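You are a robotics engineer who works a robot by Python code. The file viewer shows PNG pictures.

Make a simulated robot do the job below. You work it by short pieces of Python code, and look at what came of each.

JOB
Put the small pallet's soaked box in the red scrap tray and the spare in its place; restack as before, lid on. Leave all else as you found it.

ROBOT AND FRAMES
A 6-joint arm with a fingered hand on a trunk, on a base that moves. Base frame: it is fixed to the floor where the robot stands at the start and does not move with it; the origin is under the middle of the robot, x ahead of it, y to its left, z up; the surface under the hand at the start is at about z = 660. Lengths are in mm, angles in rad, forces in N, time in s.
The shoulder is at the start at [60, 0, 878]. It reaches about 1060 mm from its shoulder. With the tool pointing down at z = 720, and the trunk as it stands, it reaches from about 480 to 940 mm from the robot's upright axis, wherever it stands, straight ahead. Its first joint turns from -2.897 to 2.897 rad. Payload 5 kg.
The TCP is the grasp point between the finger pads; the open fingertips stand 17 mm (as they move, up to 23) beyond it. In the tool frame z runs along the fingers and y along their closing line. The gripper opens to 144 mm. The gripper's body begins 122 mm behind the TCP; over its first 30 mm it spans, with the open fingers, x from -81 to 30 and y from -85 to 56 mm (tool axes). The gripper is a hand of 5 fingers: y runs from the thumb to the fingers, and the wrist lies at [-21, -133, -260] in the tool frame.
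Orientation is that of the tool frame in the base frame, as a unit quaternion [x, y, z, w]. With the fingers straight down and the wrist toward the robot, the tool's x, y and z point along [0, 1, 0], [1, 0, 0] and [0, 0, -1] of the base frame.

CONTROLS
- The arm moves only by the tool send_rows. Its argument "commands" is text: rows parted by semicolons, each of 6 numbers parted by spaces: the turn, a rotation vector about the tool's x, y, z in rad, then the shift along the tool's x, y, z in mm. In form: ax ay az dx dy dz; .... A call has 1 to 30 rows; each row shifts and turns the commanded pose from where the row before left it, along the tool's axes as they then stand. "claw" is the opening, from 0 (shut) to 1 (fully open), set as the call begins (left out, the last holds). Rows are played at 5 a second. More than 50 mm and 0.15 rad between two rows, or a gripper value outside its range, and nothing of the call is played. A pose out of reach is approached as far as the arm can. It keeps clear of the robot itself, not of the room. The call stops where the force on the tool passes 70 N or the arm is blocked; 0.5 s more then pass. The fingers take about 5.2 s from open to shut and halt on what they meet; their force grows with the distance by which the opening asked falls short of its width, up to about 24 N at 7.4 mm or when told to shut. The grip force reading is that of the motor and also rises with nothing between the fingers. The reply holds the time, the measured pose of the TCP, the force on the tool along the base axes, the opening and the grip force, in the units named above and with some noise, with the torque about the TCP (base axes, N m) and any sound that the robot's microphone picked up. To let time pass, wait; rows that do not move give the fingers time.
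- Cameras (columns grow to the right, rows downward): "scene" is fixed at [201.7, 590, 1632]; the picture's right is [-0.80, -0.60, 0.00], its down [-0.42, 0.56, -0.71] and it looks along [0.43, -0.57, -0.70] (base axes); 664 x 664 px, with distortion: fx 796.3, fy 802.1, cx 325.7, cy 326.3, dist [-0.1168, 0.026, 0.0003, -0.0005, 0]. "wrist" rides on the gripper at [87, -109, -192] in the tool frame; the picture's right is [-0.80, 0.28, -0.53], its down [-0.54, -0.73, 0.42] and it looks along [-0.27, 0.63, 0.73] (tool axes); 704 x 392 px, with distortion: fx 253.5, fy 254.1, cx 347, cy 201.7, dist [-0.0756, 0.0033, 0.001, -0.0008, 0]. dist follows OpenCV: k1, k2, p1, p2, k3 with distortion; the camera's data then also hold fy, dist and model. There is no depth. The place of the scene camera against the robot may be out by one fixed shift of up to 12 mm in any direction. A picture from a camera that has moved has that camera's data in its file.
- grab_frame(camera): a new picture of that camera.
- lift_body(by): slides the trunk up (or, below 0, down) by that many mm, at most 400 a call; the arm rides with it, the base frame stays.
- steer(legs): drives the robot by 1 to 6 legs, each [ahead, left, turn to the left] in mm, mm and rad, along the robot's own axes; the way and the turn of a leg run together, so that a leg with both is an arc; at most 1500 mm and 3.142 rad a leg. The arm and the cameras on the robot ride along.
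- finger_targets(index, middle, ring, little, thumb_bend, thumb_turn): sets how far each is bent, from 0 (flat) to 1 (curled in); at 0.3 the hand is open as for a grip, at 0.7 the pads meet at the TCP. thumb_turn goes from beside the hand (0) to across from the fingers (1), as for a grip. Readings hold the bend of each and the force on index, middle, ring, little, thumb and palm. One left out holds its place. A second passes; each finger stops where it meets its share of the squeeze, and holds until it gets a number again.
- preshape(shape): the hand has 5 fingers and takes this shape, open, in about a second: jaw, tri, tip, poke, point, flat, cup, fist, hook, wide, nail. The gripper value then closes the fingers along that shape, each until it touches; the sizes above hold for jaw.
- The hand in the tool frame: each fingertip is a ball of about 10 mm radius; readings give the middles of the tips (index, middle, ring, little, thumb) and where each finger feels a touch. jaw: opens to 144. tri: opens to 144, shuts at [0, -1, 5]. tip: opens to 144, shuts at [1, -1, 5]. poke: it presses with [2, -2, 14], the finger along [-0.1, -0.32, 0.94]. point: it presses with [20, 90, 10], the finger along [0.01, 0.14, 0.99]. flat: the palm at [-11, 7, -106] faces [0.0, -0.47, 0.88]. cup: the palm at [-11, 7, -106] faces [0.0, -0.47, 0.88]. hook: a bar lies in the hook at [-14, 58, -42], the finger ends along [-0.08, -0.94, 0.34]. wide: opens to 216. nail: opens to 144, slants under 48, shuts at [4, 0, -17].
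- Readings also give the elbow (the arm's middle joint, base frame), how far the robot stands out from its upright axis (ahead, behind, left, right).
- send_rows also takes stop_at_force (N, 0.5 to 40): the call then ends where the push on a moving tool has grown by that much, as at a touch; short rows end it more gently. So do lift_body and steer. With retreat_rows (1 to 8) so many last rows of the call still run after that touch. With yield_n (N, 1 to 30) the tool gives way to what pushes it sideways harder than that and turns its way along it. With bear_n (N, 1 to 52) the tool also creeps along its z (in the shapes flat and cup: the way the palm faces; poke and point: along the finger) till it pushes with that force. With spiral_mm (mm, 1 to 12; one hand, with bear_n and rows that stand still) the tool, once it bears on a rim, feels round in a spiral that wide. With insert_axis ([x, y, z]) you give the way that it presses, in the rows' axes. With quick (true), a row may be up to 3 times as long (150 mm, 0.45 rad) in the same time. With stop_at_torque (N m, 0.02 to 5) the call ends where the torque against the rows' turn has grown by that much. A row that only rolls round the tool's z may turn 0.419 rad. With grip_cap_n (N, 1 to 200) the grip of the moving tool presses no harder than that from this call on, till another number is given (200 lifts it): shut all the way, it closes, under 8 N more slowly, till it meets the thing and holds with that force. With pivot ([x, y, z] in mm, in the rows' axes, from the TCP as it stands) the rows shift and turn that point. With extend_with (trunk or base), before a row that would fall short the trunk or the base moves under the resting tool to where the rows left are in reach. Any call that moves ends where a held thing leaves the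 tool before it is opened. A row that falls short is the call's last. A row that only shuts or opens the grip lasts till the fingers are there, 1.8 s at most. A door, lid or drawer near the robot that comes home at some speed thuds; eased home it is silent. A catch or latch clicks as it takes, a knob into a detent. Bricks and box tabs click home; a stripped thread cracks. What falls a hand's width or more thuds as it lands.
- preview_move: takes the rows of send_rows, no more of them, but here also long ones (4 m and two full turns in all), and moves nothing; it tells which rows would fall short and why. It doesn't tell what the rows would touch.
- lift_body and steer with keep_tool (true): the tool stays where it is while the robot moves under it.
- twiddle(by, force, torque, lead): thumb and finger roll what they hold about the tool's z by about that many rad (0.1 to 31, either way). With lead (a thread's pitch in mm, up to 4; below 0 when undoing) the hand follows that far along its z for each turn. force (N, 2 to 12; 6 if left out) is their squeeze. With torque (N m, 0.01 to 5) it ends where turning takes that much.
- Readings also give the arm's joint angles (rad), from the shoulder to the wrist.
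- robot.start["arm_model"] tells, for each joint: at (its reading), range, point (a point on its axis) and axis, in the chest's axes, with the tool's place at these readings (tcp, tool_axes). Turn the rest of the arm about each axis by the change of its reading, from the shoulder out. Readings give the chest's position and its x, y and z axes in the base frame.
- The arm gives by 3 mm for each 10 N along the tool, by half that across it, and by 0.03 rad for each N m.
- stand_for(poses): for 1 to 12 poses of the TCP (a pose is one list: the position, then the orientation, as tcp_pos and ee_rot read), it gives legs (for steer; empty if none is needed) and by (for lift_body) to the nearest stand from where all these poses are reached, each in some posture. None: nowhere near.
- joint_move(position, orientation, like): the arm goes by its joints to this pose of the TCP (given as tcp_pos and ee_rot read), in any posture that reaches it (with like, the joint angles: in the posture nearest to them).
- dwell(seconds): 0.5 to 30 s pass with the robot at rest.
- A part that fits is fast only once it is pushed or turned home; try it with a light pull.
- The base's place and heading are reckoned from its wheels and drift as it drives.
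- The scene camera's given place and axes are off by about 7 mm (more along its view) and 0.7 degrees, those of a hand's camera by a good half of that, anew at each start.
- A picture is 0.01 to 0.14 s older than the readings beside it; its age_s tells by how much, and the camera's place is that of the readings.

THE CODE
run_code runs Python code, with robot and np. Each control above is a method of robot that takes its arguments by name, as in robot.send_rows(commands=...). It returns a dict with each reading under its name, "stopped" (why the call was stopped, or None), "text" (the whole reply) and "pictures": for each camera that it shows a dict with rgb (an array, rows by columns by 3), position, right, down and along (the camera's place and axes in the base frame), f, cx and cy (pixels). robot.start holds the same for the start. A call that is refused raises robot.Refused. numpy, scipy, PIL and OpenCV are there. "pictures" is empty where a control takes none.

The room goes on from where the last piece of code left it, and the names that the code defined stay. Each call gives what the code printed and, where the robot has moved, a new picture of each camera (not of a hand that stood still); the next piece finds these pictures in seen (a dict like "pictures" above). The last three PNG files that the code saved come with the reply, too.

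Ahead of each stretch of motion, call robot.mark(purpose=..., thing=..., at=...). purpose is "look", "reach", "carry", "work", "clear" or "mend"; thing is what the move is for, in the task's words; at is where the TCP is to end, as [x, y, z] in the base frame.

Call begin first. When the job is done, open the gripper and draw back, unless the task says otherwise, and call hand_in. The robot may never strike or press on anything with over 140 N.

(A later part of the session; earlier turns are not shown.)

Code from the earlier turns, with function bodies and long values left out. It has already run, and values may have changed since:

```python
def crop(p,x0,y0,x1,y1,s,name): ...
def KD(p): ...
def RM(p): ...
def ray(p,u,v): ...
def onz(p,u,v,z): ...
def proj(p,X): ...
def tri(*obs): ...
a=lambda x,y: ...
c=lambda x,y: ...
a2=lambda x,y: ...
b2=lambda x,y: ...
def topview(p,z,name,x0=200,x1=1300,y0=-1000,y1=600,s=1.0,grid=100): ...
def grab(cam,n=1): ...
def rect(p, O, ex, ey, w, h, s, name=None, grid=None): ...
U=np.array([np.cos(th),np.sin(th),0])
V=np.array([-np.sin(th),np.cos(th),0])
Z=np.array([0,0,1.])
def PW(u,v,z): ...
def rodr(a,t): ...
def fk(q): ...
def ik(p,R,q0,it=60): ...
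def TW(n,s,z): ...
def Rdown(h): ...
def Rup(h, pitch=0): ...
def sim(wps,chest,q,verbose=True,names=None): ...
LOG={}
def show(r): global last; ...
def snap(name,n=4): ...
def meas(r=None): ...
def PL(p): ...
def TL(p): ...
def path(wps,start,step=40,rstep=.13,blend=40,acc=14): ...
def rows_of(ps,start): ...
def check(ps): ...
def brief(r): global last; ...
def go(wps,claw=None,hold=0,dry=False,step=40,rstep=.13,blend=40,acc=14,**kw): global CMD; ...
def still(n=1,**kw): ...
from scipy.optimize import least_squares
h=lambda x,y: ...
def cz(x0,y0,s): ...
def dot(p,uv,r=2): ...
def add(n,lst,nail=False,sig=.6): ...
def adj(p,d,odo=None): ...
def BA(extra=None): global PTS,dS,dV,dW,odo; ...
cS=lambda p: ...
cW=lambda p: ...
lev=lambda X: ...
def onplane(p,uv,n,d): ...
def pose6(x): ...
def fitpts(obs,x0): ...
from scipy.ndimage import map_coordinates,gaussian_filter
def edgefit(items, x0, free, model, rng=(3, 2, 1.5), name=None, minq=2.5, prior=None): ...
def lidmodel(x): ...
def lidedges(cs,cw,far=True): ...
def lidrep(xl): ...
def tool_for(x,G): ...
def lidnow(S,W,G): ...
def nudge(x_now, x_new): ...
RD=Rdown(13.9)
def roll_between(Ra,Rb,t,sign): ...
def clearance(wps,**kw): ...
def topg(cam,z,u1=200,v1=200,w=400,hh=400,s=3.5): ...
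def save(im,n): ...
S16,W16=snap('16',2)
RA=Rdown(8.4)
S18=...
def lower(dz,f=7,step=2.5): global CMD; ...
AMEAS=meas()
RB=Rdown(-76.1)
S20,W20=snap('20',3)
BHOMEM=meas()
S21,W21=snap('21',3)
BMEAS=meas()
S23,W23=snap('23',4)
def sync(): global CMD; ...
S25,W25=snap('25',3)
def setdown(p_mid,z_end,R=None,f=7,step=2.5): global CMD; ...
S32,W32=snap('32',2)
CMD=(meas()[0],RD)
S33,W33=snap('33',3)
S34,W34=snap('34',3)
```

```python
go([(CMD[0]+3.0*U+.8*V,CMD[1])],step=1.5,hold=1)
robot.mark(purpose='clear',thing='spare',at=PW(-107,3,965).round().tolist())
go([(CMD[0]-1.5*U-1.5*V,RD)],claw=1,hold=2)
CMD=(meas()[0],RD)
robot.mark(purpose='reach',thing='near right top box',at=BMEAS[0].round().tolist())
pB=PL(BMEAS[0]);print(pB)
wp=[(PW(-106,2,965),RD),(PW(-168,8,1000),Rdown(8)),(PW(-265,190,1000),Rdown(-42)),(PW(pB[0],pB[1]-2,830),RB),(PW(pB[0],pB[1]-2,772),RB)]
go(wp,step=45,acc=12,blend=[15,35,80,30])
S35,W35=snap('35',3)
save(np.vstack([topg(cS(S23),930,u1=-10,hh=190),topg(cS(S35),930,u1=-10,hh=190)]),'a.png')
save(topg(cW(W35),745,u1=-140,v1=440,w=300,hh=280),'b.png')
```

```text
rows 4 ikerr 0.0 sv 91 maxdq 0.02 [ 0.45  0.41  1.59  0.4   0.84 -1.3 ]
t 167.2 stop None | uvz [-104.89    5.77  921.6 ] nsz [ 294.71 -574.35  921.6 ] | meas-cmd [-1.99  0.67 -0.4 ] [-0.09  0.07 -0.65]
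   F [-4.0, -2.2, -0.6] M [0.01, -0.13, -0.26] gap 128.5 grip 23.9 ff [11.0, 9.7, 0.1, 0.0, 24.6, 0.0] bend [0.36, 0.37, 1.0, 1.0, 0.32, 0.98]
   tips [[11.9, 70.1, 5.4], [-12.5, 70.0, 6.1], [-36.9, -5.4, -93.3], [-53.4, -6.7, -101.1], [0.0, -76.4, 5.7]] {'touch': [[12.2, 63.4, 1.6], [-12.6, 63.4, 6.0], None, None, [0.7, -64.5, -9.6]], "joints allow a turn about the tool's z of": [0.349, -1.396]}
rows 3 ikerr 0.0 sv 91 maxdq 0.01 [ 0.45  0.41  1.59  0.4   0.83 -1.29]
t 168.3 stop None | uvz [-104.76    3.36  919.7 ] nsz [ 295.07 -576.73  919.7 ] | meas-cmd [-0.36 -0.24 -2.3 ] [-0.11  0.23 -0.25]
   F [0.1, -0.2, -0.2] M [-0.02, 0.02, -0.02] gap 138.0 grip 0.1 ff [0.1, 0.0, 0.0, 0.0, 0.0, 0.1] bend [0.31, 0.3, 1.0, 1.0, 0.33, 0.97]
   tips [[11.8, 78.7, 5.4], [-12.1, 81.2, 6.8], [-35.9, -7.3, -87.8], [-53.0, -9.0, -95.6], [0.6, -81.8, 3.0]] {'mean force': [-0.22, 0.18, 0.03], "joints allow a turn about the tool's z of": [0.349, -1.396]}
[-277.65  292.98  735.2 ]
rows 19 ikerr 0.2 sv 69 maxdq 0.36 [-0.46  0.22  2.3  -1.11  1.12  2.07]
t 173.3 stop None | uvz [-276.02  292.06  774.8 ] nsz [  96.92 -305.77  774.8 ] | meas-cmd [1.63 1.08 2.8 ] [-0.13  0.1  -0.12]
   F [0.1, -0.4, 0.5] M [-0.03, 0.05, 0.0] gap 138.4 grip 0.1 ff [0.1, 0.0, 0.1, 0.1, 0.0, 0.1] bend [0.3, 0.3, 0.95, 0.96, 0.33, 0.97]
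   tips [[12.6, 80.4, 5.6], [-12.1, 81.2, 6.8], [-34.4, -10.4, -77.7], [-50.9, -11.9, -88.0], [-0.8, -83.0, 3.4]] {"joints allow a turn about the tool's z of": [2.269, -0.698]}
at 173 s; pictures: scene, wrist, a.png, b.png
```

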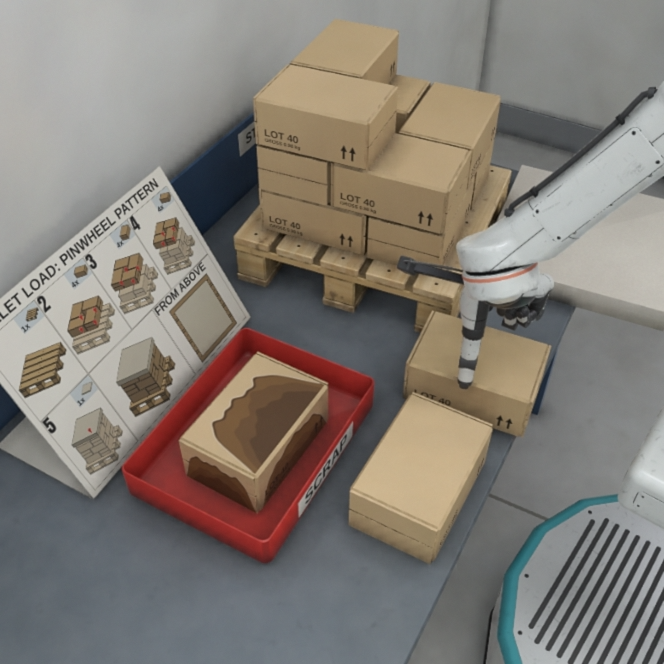

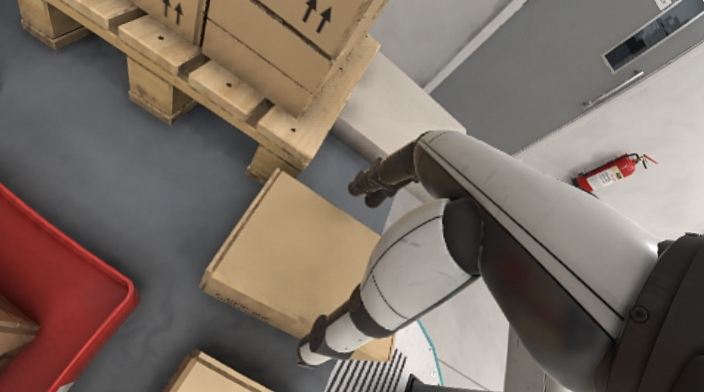

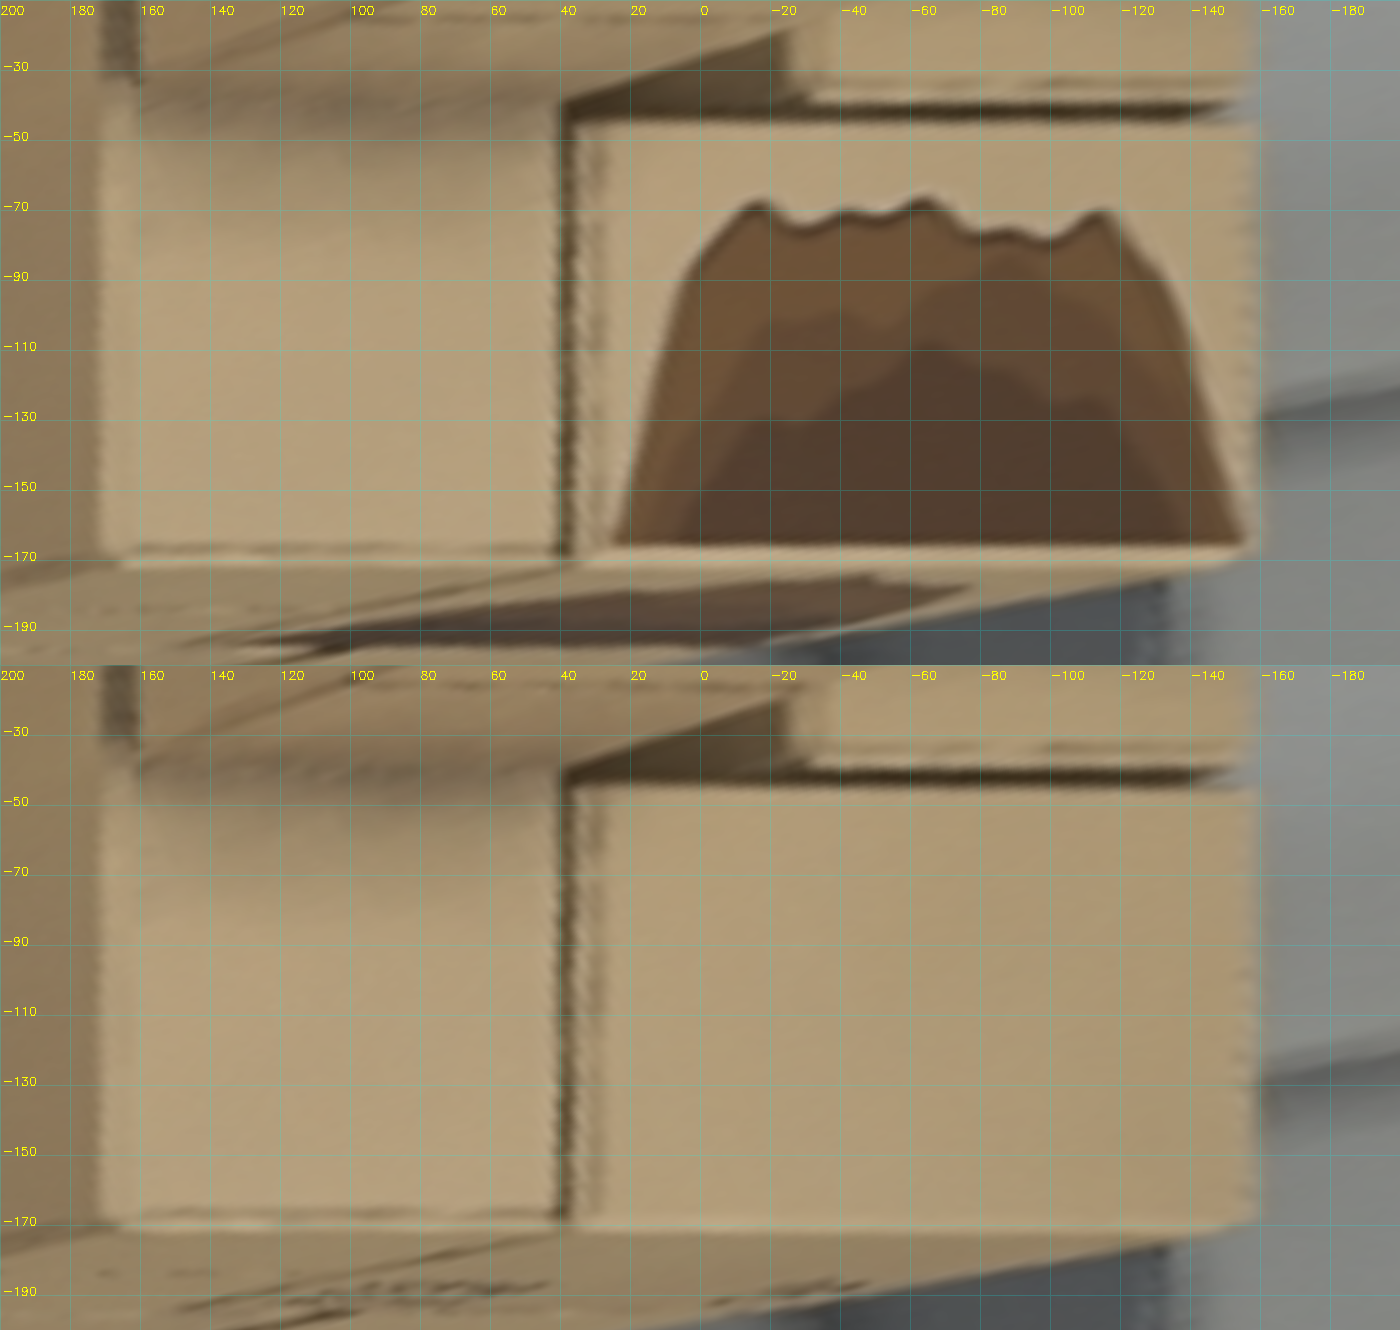

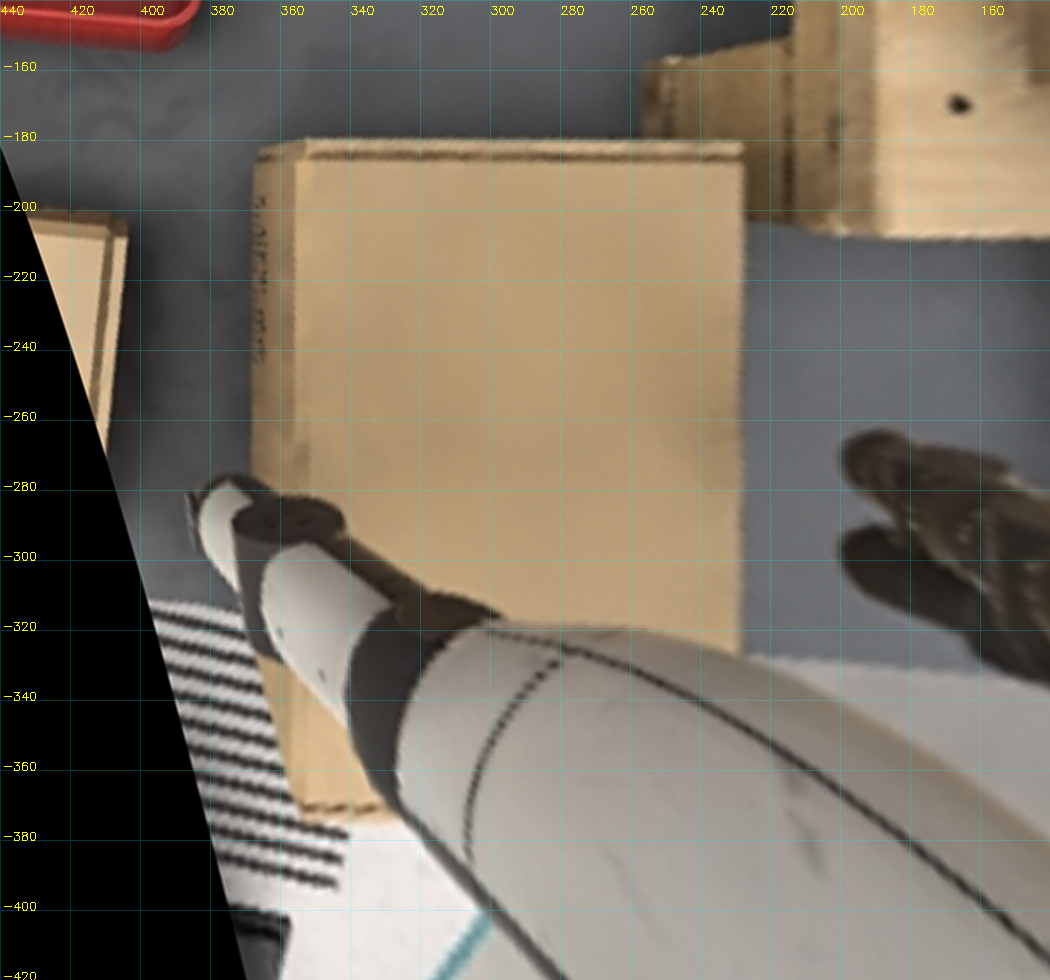

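```python
CMD=(meas()[0],RB)
go([(PW(-277.7,291.5,735.5),RB)],step=13,acc=6)
assert max(last['finger forces'])<3 and not last['stopped']
still(3,claw=0)
robot.mark(purpose='carry',thing='near right top box',at=BHOMEM[0].round().tolist())
assert last['finger forces'][4]>18
wp=[(PW(-285,285,1028),RB),(PW(-195,-85,1032),RB),(PW(-83,-92,1020),RB)]
go(wp,step=36,acc=7,blend=[80,50])
S36,W36=snap('36',3)
save(np.hstack([topg(cW(W21),1014.5,u1=70,v1=20,w=200,hh=260),topg(cW(W36),last['tcp_pos'][2]+10,u1=70,v1=20,w=200,hh=260)]),'a.png')
crop(S36,330,0,560,200,5,'b.png')
```

```text
rows 5 ikerr 0.2 sv 113 maxdq 0.04 [-0.46  0.31  2.31 -1.13  1.04  2.19]
t 174.6 stop None | uvz [-279.63  291.62  735.5 ] nsz [  93.37 -306.56  735.5 ] | meas-cmd [-1.93  0.12  0.  ] [-0.24  0.09 -0.12]
   F [-0.3, -0.4, -0.4] M [-0.01, -0.04, 0.01] gap 138.4 grip 0.0 ff [0.0, 0.1, 0.1, 0.0, 0.0, 0.1] bend [0.3, 0.3, 0.95, 0.96, 0.33, 0.97]
   tips [[12.6, 80.4, 5.6], [-12.1, 81.2, 6.8], [-34.4, -10.4, -77.7], [-50.9, -11.9, -88.0], [-0.8, -83.0, 3.4]] {"joints allow a turn about the tool's z of": [2.269, -0.698]}
t 176.4 stop None | uvz [-279.39  291.76  735.7 ] nsz [  93.6  -306.39  735.7 ] | meas-cmd [-1.69  0.26  0.2 ] [-0.45 -0.06 -0.23]
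   F [-0.5, 1.4, -0.3] M [0.01, 0.02, -0.05] gap 127.9 grip 24.2 ff [12.2, 10.0, 0.0, 0.1, 24.6, 0.1] bend [0.34, 0.36, 1.0, 1.0, 0.35, 0.98]
   tips [[12.7, 73.1, 6.8], [-12.2, 72.8, 6.6], [-35.0, -9.3, -90.4], [-52.1, -8.8, -98.0], [-0.6, -71.1, 4.5]] {'mean force': [-0.29, 0.82, 0.09], 'touch': [[13.2, 65.3, -8.9], [-12.9, 65.2, 4.9], None, None, [1.2, -62.1, -7.5]], "joints allow a turn about the tool's z of": [2.269, -0.698]}
rows 27 ikerr 0.1 sv 73 maxdq 0.11 [ 0.25  0.6   1.06 -1.02  1.44  0.81]
t 182.8 stop None | uvz [ -84.06  -92.82 1021.6 ] nsz [ 324.89 -670.49 1021.6 ] | meas-cmd [-1.06 -0.82  1.6 ] [ 0.11  0.01 -0.12]
   F [0.2, -0.3, -9.9] M [0.01, 0.0, -0.02] gap 128.8 grip 23.6 ff [11.4, 10.8, 0.0, 0.0, 22.8, 0.1] bend [0.34, 0.35, 1.0, 1.0, 0.35, 0.98]
   tips [[12.1, 74.8, 7.5], [-12.2, 72.8, 6.6], [-35.4, -6.1, -92.7], [-51.8, -7.0, -100.2], [1.1, -71.2, 4.2]] {'touch': [[12.8, 65.1, -7.7], [-12.6, 64.9, 5.7], None, None, [0.1, -62.1, -6.3]], "joints allow a turn about the tool's z of": [0.524, -2.094]}
at 183 s; pictures: scene, wrist, a.png, b.png
```

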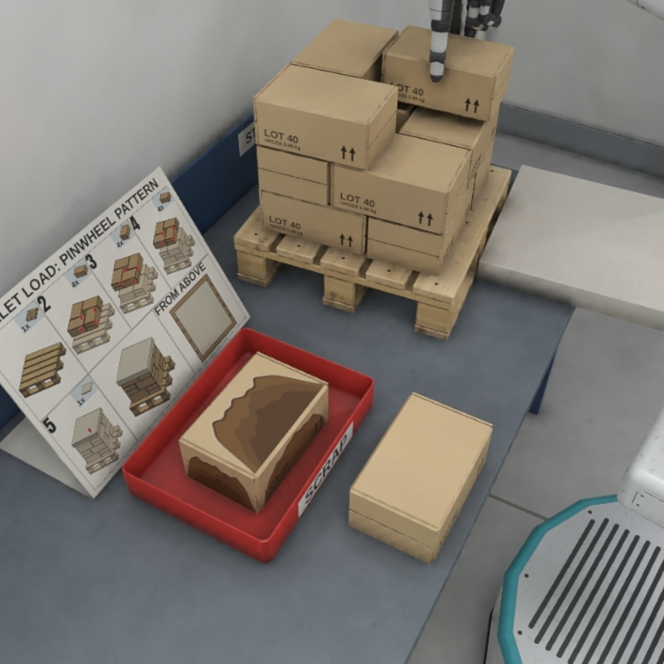

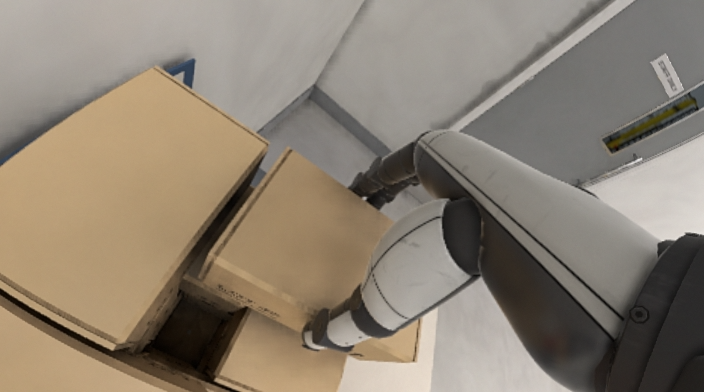

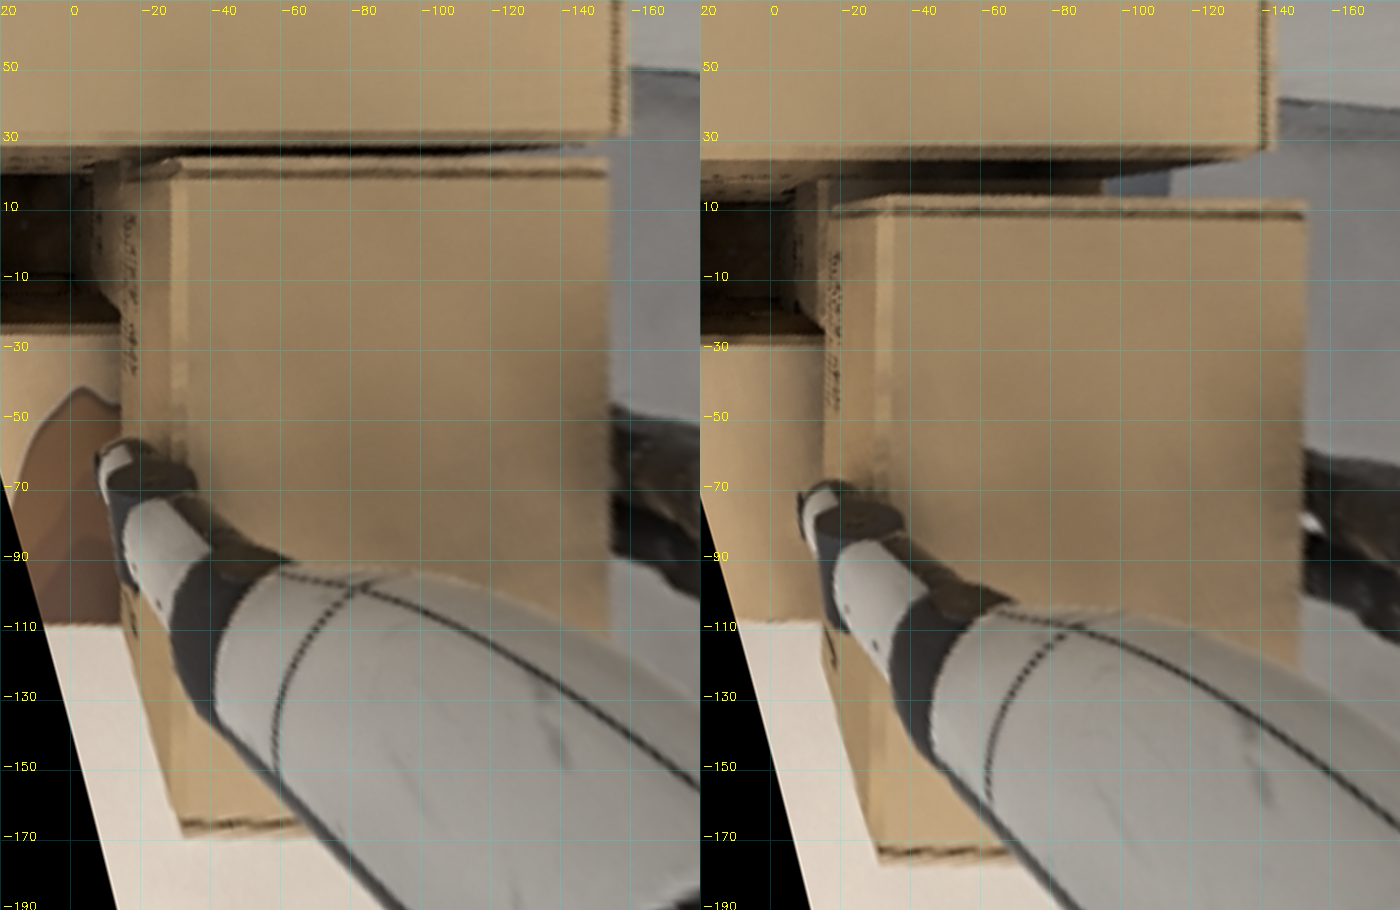

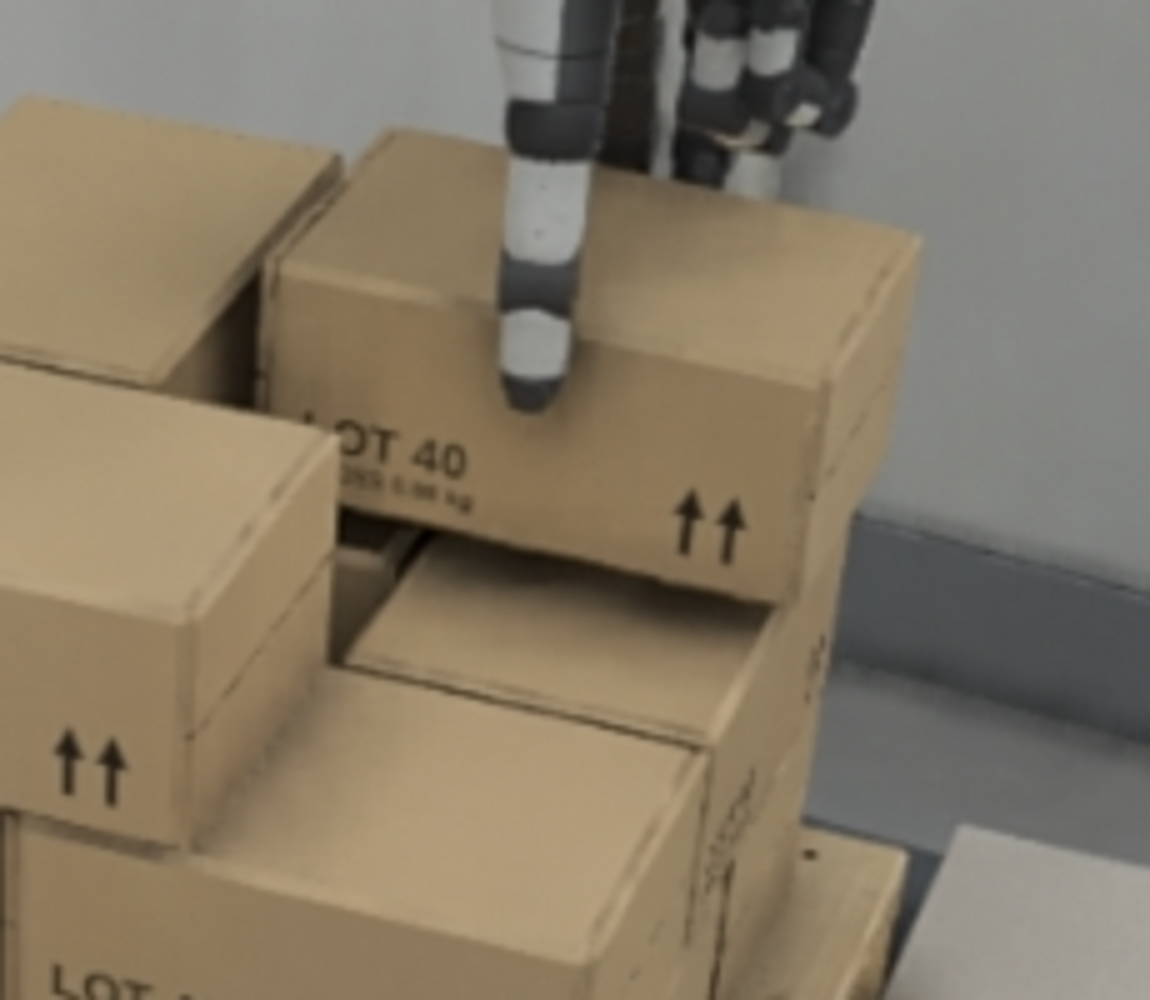

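```python
def boxmodel_gen(du,dv,H=84.5):
    C={k:np.array(v)*[du/2,dv/2,H] for k,v in {'NL':(-1,1,0),'NR':(-1,-1,0),'FR':(1,-1,0),'FL':(1,1,0),'NLb':(-1,1,-1),'NRb':(-1,-1,-1),'FLb':(1,1,-1),'FRb':(1,-1,-1)}.items()}
    def m(x):
        p,R=pose6(x);return {k:p+R@v for k,v in C.items()}
    return m
def photofit(pairs,xref,x0,free=range(6)):
    # pairs: (camref,camnow,points in box frame); band-passed picture match
    from scipy.ndimage import gaussian_filter as gf
    x=np.array(x0,float);free=list(free);p0,R0=pose6(xref)
    for sg in(2,1.2,.7):
        def bp(c):
            g=np.log(c['rgb'].astype(float).mean(2)+20);return gf(g,sg)-gf(g,sg*2.5)
        D=[(cn,bp(cn),P,map_coordinates(bp(cr),proj(cr,p0+P@R0.T).T[::-1],order=1)) for cr,cn,P in pairs]
        def f(y):
            xx=x.copy();xx[free]=y;p,R=pose6(xx)
            return np.concatenate([map_coordinates(im,proj(cn,p+P@R.T).T[::-1],order=1)-v for cn,im,P,v in D])
        J=lambda y:np.array([(f(y+e*.05)-f(y-e*.05))/.1 for e in np.eye(len(y))]).T
        s=least_squares(f,x[free],J,loss='soft_l1',f_scale=.01);x[free]=s.x
    return x
def grid(us,vs,zs): return np.array(np.meshgrid(us,vs,zs)).reshape(3,-1).T.astype(float)
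ar=np.arange
xB=np.array([-72.3,-92.7,1014.5,0,0,0])
Ps=np.vstack([grid(ar(-100,-20,1.3),[63.5],ar(-78,2,1.3)),grid(ar(15,70,1.3),[63.5],ar(-78,-45,1.3)),grid(ar(-101,-88,1),ar(-64,64,2),[0]),grid(ar(-101,-60,1.5),ar(-70,-56,1.5),[0]),grid(ar(-101,-93,1),[-63],ar(-78,0,2))])
Pw=np.vstack([grid(ar(86,97,.7),ar(-66,66,1.5),[0]),grid(ar(30,97,1.5),ar(-68,-56,1),[0]),grid(ar(25,97,1.5),ar(56,65,.7),[0]),grid(ar(22,92,1.2),[63.5],ar(-80,-40,2)),grid(ar(-100,-88,1),ar(35,62,1.5),[0])])
d=PL(meas()[0])-PL(BHOMEM[0])
xb=photofit([(cS(S21),cS(S36),Ps),(cW(W21),cW(W36),Pw)],xB,xB+np.r_[d,0,0,0]);print(d,xb-xB)
xb2=photofit([(cS(S20),cS(S21),Ps),(cW(W20),cW(W21),Pw)],xB,xB);print(xb2-xB)
```

```text
[-10.14  -0.99  18.2 ] [-11.17   0.15  15.75  -1.04  -1.19   0.64]
[ 0.71 -0.43 -1.15 -0.    0.35 -0.27]
at 183 s; pictures: none, as the robot has not moved
```

```python
pm,Rm=nudge(xb,xB+[0,0.2,5,0,0,0])
go([(pm,Rm)],step=5,acc=3,rstep=.02)
r=lower(14,f=8,step=1.5)
S37,W37=snap('37',3)
xb=photofit([(cS(S21),cS(S37),Ps),(cW(W21),cW(W37),Pw)],xB,xB);print(xb-xB)
```

```text
rows 5 ikerr 0.0 sv 70 maxdq 0.01 [ 0.23  0.64  1.02 -1.04  1.45  0.8 ]
t 184.3 stop None | uvz [ -72.83  -93.23 1009.9 ] nsz [ 336.11 -669.82 1009.9 ] | meas-cmd [-0.78 -1.18  0.66] [ 0.17  0.17 -0.23]
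   F [0.1, -0.3, -10.0] M [0.0, 0.0, 0.0] gap 128.8 grip 23.9 ff [11.3, 11.1, 0.0, 0.0, 23.0, 0.0] bend [0.34, 0.35, 1.0, 1.0, 0.35, 0.98]
   tips [[12.1, 74.8, 7.5], [-12.2, 72.8, 6.6], [-35.4, -6.1, -92.7], [-51.8, -7.0, -100.2], [1.1, -71.2, 4.2]] {'touch': [[13.0, 65.0, -7.4], [-13.5, 64.4, 5.6], None, None, [1.2, -62.0, -5.9]], "joints allow a turn about the tool's z of": [0.524, -1.92]}
rows 10 ikerr 0.0 sv 71 maxdq 0.01 [ 0.23  0.64  1.06 -1.03  1.41  0.84]
t 186.2 stop stopped in row 7: the force on the tool changed by as much as was asked; the commanded pose now lies on the row's line, as far along as the tool got | uvz [ -73.07  -93.38 1007.1 ] nsz [ 335.88 -669.99 1007.1 ] | meas-cmd [-1.02 -1.33 11.86] [ 0.06  0.15 -0.12]
   F [0.4, 0.5, -6.7] M [-0.08, -0.05, 0.03] gap 128.9 grip 23.8 ff [11.5, 11.1, 0.0, 0.0, 23.2, 0.0] bend [0.34, 0.35, 1.0, 1.0, 0.35, 0.98]
   tips [[12.1, 74.8, 7.5], [-12.2, 72.8, 6.6], [-35.4, -6.1, -92.7], [-51.8, -7.0, -100.2], [-0.8, -71.5, 5.7]] {'touch': [[12.6, 65.0, -7.6], [-13.6, 65.0, 5.7], None, None, [0.2, -61.7, -6.0]], "joints allow a turn about the tool's z of": [0.524, -2.094], 'stopped in row 7': "the force on the tool changed by as much as was asked; the commanded pose now lies on the row's line, as far along as the tool got"}
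[ 0.74 -1.65  0.5   0.3   0.03 -0.08]
at 186 s; pictures: scene, wrist
```

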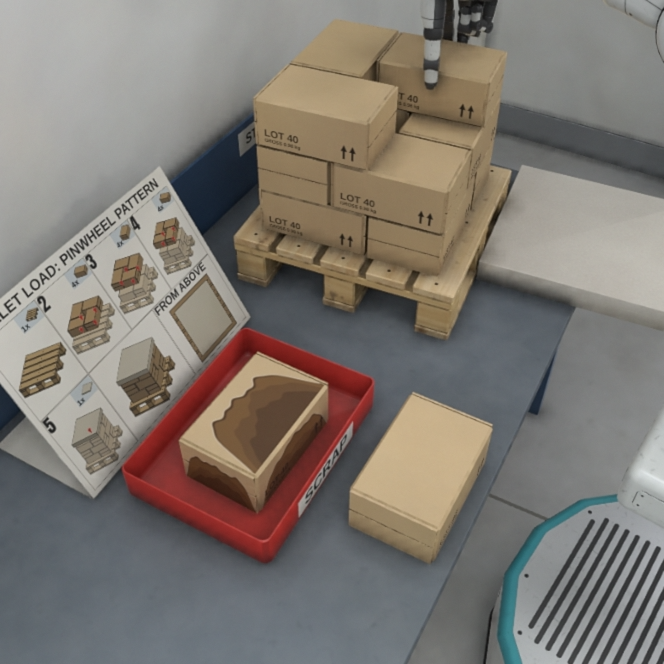

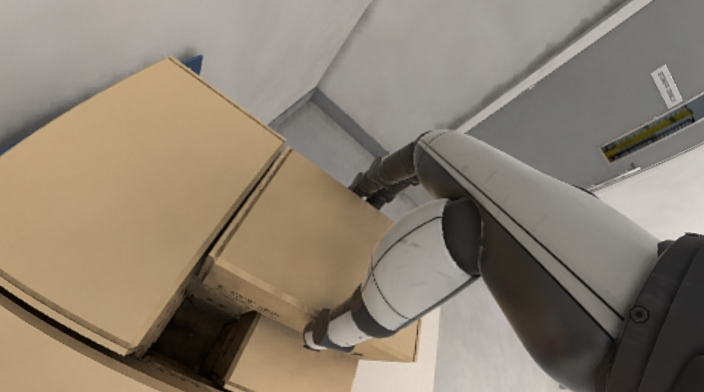

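```python
CMD=(meas()[0],CMD[1])
go([(CMD[0]+2.6*V-.3*U,CMD[1]),(CMD[0]+2.6*V-.3*U-1.5*Z,CMD[1])],step=1.3,blend=0)
robot.mark(purpose='clear',thing='near right top box',at=(CMD[0]+50*Z).round().tolist())
still(2,claw=1)
S38,W38=snap('38',3)
print(photofit([(cS(S21),cS(S38),Ps)],xB,xB,[0,1,3])-xB,photofit([(cS(S21),cS(S38),Ps),(cW(W21),cW(W38),Pw)],xB,xB)-xB)
save(np.hstack([topg(cW(W21),1014.5,u1=70,v1=20,w=200,hh=260),topg(cW(W38),1014.5,u1=70,v1=20,w=200,hh=260)]),'a.png')
```

```text
rows 4 ikerr 0.0 sv 71 maxdq 0.00 [ 0.23  0.63  1.04 -1.04  1.43  0.81]
t 187.1 stop None | uvz [ -73.12  -91.93 1006.2 ] nsz [ 335.69 -668.54 1006.2 ] | meas-cmd [ 0.25 -1.14  0.6 ] [-0.04  0.02 -0.23]
   F [2.3, -1.0, -4.1] M [0.0, -0.03, -0.04] gap 129.3 grip 24.0 ff [12.1, 11.5, 0.1, 0.0, 22.2, 0.0] bend [0.34, 0.35, 1.0, 1.0, 0.35, 0.98]
   tips [[11.5, 74.8, 6.3], [-12.2, 72.8, 6.6], [-35.4, -6.1, -92.7], [-51.8, -7.0, -100.2], [-0.8, -71.5, 5.7]] {'touch': [[13.1, 65.0, -8.3], [-13.1, 64.5, 4.7], None, None, [-0.4, -62.1, -6.6]], "joints allow a turn about the tool's z of": [0.524, -2.094]}
t 189.8 stop None | uvz [ -73.54  -91.51 1006.2 ] nsz [ 335.24 -668.17 1006.2 ] | meas-cmd [-0.17 -0.73  0.6 ] [-0.04  0.02 -0.12]
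   F [-0.3, -0.2, -0.2] M [-0.01, -0.01, -0.01] gap 142.1 grip 0.0 ff [0.1, 0.0, 0.0, 0.0, 0.0, 0.0] bend [0.3, 0.3, 0.95, 0.96, 0.3, 0.97]
   tips [[11.8, 82.4, 3.8], [-12.2, 82.4, 4.8], [-35.6, -9.9, -79.3], [-52.0, -11.0, -88.5], [0.5, -82.5, 2.9]] {'mean force': [0.17, -0.42, -1.26], "joints allow a turn about the tool's z of": [0.524, -2.094]}
[0.68 1.9  0.   0.46 0.   0.  ] [ 0.36  2.09  0.5   0.41 -0.09 -0.05]
at 190 s; pictures: scene, wrist, a.png
```

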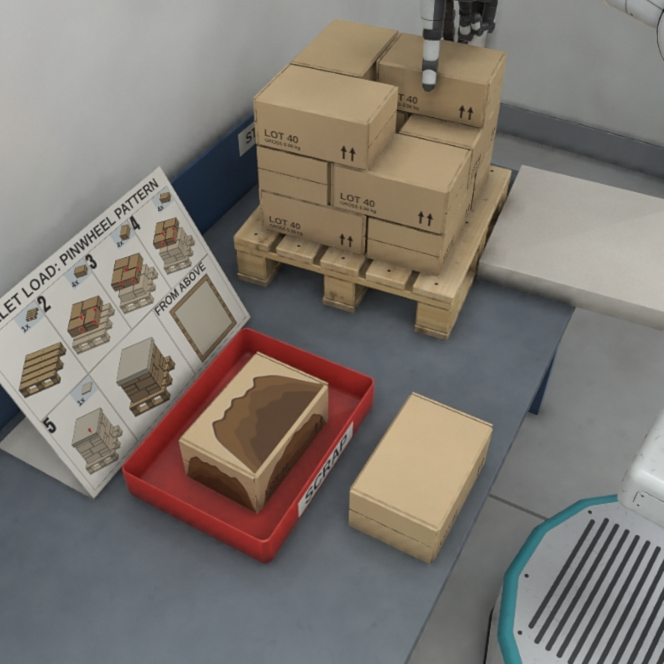

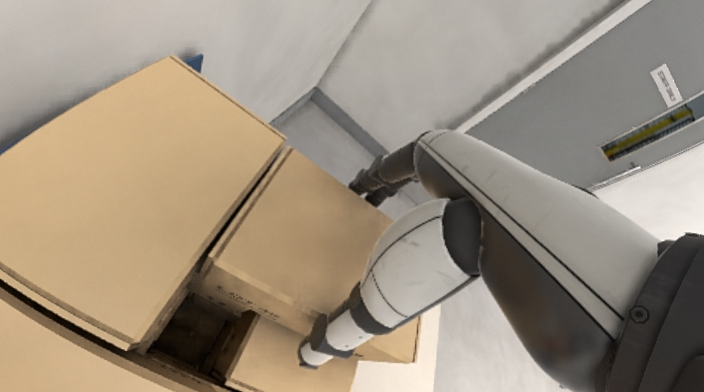

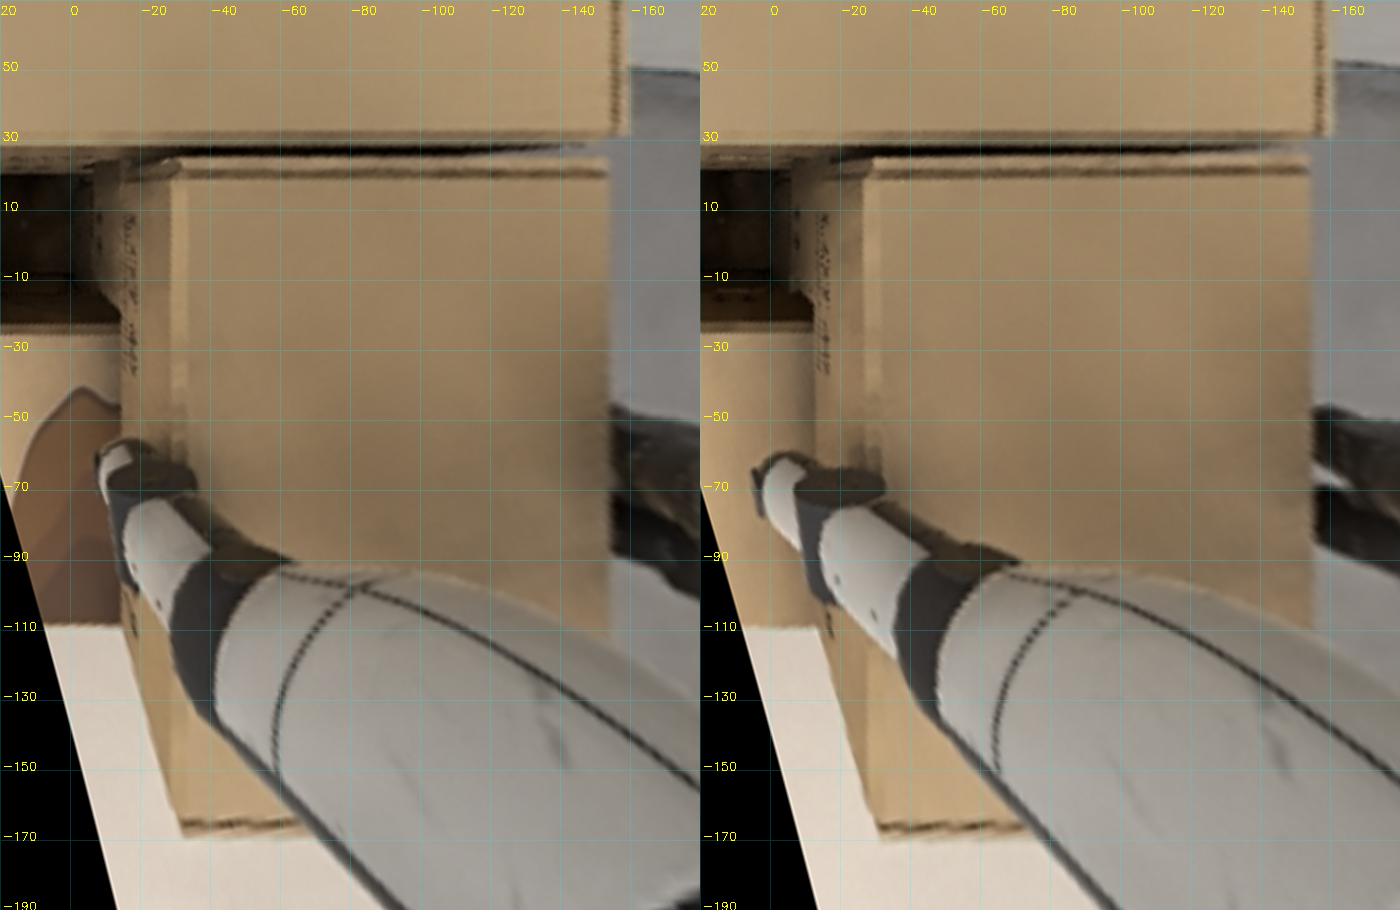

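```python
CMD=(meas()[0],CMD[1])
robot.mark(purpose='reach',thing='near left top box',at=AMEAS[0].round().tolist())
wp=[(CMD[0]+48*Z,RB),(PW(-130,60,1085),Rdown(-68)),(PW(-235,420,1060),Rdown(-30)),(PW(-260.3,508,800),RA),(PW(-260.3,508,770),RA)]
go(wp,step=45,acc=12,blend=[15,70,90,15])
S39,W39=snap('39',3)
print(photofit([(cS(S18),cS(S39),Ps)],xB,xB,[0,1,3])-xB)
save(topg(cW(W39),745,u1=-140,v1=660,w=300,hh=240),'b.png')
```

```text
rows 24 ikerr 0.2 sv 41 maxdq 0.20 [-0.75  0.08  2.49 -1.64  0.41  1.94]
t 195.6 stop None | uvz [-259.3   509.92  768.8 ] nsz [ 92.69 -87.31 768.8 ] | meas-cmd [ 1.    1.92 -1.2 ] [ 0.14  0.34 -0.21]
   F [1.1, -0.4, 0.0] M [-0.01, 0.01, 0.01] gap 142.1 grip 0.0 ff [0.0, 0.0, 0.0, 0.0, 0.0, 0.0] bend [0.3, 0.3, 0.95, 0.96, 0.3, 0.97]
   tips [[11.8, 82.4, 3.8], [-12.2, 82.4, 4.8], [-34.4, -10.1, -78.0], [-51.5, -11.7, -88.1], [0.5, -82.5, 2.9]] {"joints allow a turn about the tool's z of": [3.316, -0.175]}
[0.27 3.6  0.   0.4  0.   0.  ]
at 196 s; pictures: scene, wrist, b.png
```

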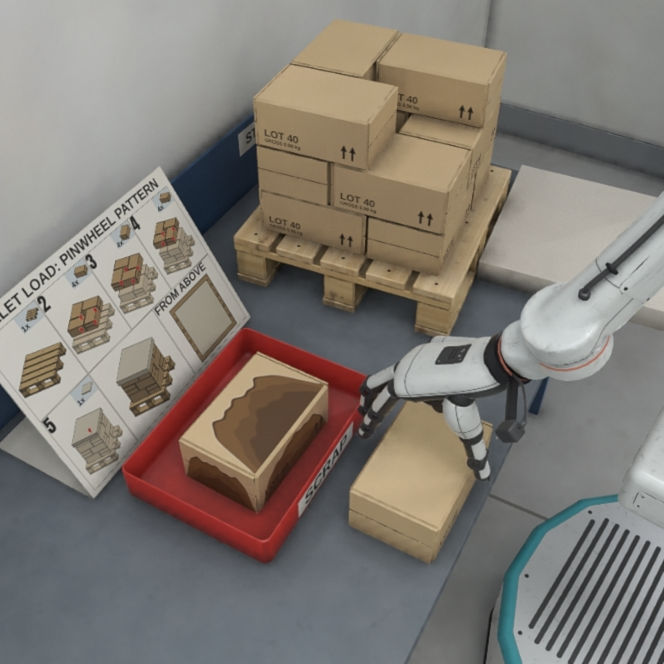

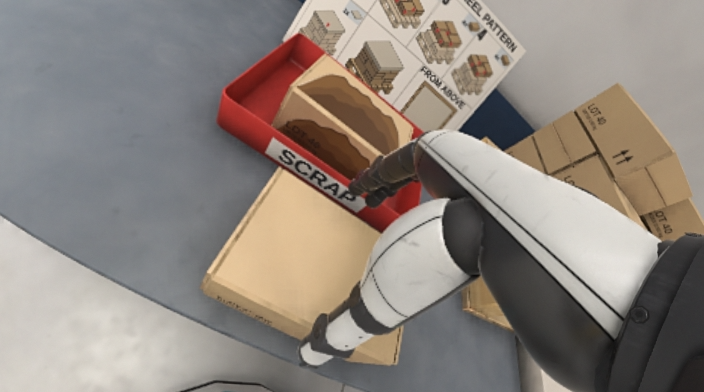

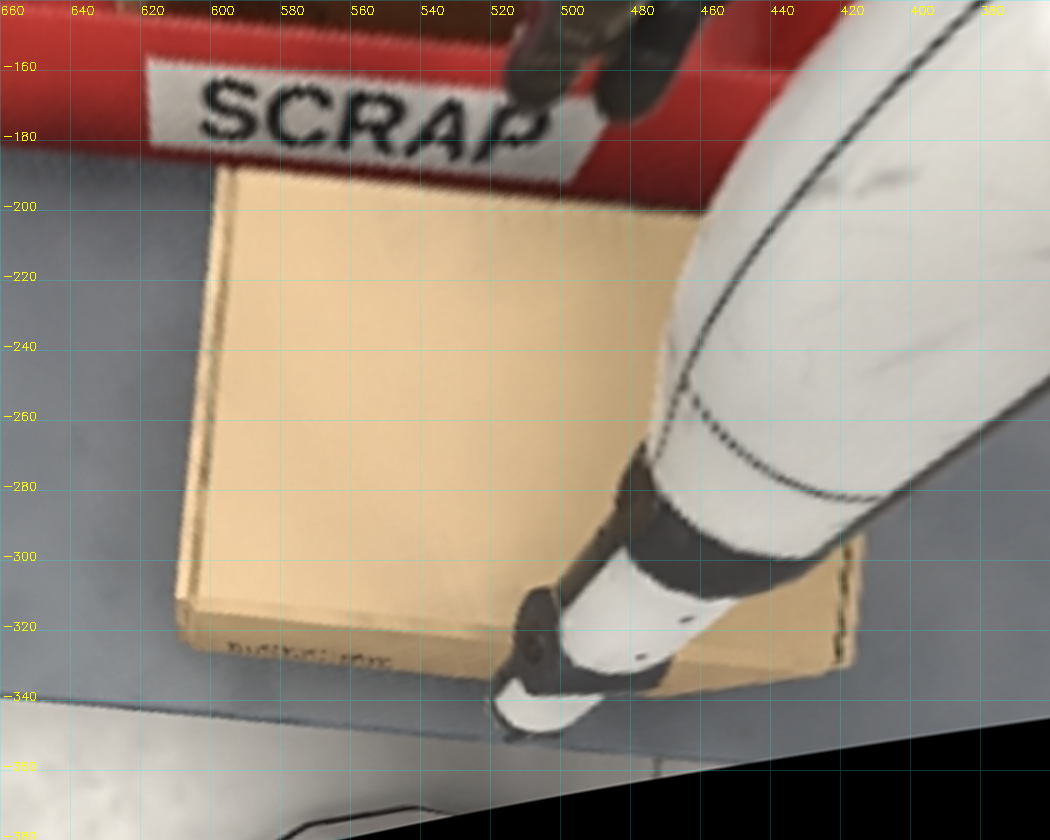

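```python
CMD=(meas()[0],RA)
go([(PW(-259.3,507.5,735.3),RA)],step=12,acc=6)
assert max(last['finger forces'])<3 and not last['stopped']
still(3,claw=0)
assert last['finger forces'][4]>18
robot.mark(purpose='carry',thing='near left top box',at=PW(-142,76,1004).round().tolist())
wp=[(PW(-250,500,1025),RA),(PW(-170,150,1032),RD),(PW(-146,84,1020),RD)]
ps=path(wp,CMD,step=35,acc=8,blend=[90,40]);print(np.array([PL(p) for p,R in ps]).round().T)
go(wp,step=35,acc=8,blend=[90,40])
S40,W40=snap('40',3)
xA=np.array([-141,72,1014.5,0,0,0])
PsA=np.vstack([grid(ar(-66,67,1.3),[97],ar(-78,2,1.3)),grid(ar(-66,67,1.5),ar(85,97,1.5),[0]),grid(ar(-66,-56,1),ar(35,90,1.5),[0])])
PwA=np.vstack([grid(ar(-66,66,1.5),ar(86,99,.7),[0]),grid(ar(56,67,1),ar(35,97,1.5),[0]),grid(ar(-65,-56,.7),ar(25,97,1.5),[0]),grid([-63.5],ar(22,92,1.2),ar(-80,-40,2)),grid(ar(-64,-35,1.5),ar(-99,-88,1),[0]),grid(ar(-65,-56,.7),ar(-95,-45,1.5),[0]),grid([-63.5],ar(-90,-55,1.2),ar(-75,-40,2))])
d=PL(meas()[0])-PL(meas(LOG['16']['r'])[0])
xa=photofit([(cS(S16),cS(S40),PsA),(cW(W16),cW(W40),PwA)],xA,xA+np.r_[d,0,0,0]);print(d,xa-xA)
crop(S40,330,0,560,230,5,'b.png')
```

```text
rows 5 ikerr 0.2 sv 40 maxdq 0.09 [-0.75  0.19  2.49 -1.95  0.42  2.26]
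t 197.1 stop None | uvz [-259.09  506.16  734.2 ] nsz [ 93.25 -91.03 734.2 ] | meas-cmd [ 0.21 -1.34 -1.1 ] [ 0.14  0.34 -0.21]
   F [0.2, -0.2, -0.5] M [0.04, -0.02, -0.01] gap 142.1 grip 0.0 ff [0.0, 0.1, 0.0, 0.0, 0.0, 0.0] bend [0.3, 0.3, 0.95, 0.96, 0.3, 0.97]
   tips [[11.8, 82.4, 3.8], [-12.2, 82.4, 4.8], [-34.4, -10.1, -78.0], [-51.5, -11.7, -88.1], [0.5, -82.5, 2.9]] {"joints allow a turn about the tool's z of": [3.142, -0.175]}
t 198.9 stop None | uvz [-259.46  506.36  734.3 ] nsz [ 92.87 -90.88 734.3 ] | meas-cmd [-0.16 -1.14 -1.  ] [ 0.15  0.17 -0.37]
   F [-1.1, -0.9, 0.0] M [0.03, -0.09, -0.07] gap 123.5 grip 23.6 ff [13.2, 10.5, 0.0, 0.0, 25.1, 0.0] bend [0.36, 0.36, 1.0, 1.0, 0.36, 0.98]
   tips [[12.7, 70.8, 5.4], [-12.9, 70.1, 5.9], [-34.1, -9.4, -89.7], [-52.0, -9.4, -97.9], [0.0, -72.6, 3.5]] {'mean force': [-0.46, -0.6, -0.02], 'touch': [[11.9, 64.6, 0.2], [-12.9, 64.4, 6.1], None, None, [-0.7, -62.6, -3.7]], "joints allow a turn about the tool's z of": [3.142, -0.175]}
[[-259. -259. -258. -257. -256. -255. -254. -253. -251. -248. -243. -237. -231. -223. -215. -208. -200. -192. -185. -177. -168. -159. -152. -148. -146.]
 [ 507.  507.  506.  506.  505.  504.  503.  502.  497.  486.  468.  445.  415.  381.  348.  315.  281.  248.  215.  181.  148.  121.  101.   89.   84.]
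 [ 741.  754.  775.  804.  838.  873.  907.  941.  971.  994. 1012. 1022. 1027. 1027. 1028. 1029. 1029. 1030. 1031. 1031. 1030. 1027. 1023. 1021. 1020.]]
rows 25 ikerr 0.1 sv 40 maxdq 0.28 [ 0.38  0.11  1.73  0.25  0.94 -1.13]
t 205.1 stop None | uvz [-147.32   83.64 1018.1 ] nsz [ 245.01 -500.9  1018.1 ] | meas-cmd [-1.32 -0.36 -1.9 ] [-0.2   0.3  -0.09]
   F [0.6, 0.2, -9.7] M [0.02, -0.03, -0.03] gap 123.6 grip 23.6 ff [13.5, 10.9, 0.1, 0.1, 24.4, 0.0] bend [0.36, 0.36, 1.0, 1.0, 0.36, 0.98]
   tips [[12.7, 70.8, 5.4], [-12.1, 71.4, 5.9], [-36.0, -6.2, -93.0], [-53.1, -6.7, -100.2], [0.3, -71.9, 4.8]] {'touch': [[13.2, 63.9, 0.2], [-12.5, 63.8, 6.1], None, None, [0.5, -63.1, -3.5]], "joints allow a turn about the tool's z of": [2.793, -1.396]}
[-4.93 11.31 14.9 ] [-5.21 13.   13.9   0.87  0.43  0.25]
at 205 s; pictures: scene, wrist, b.png
```

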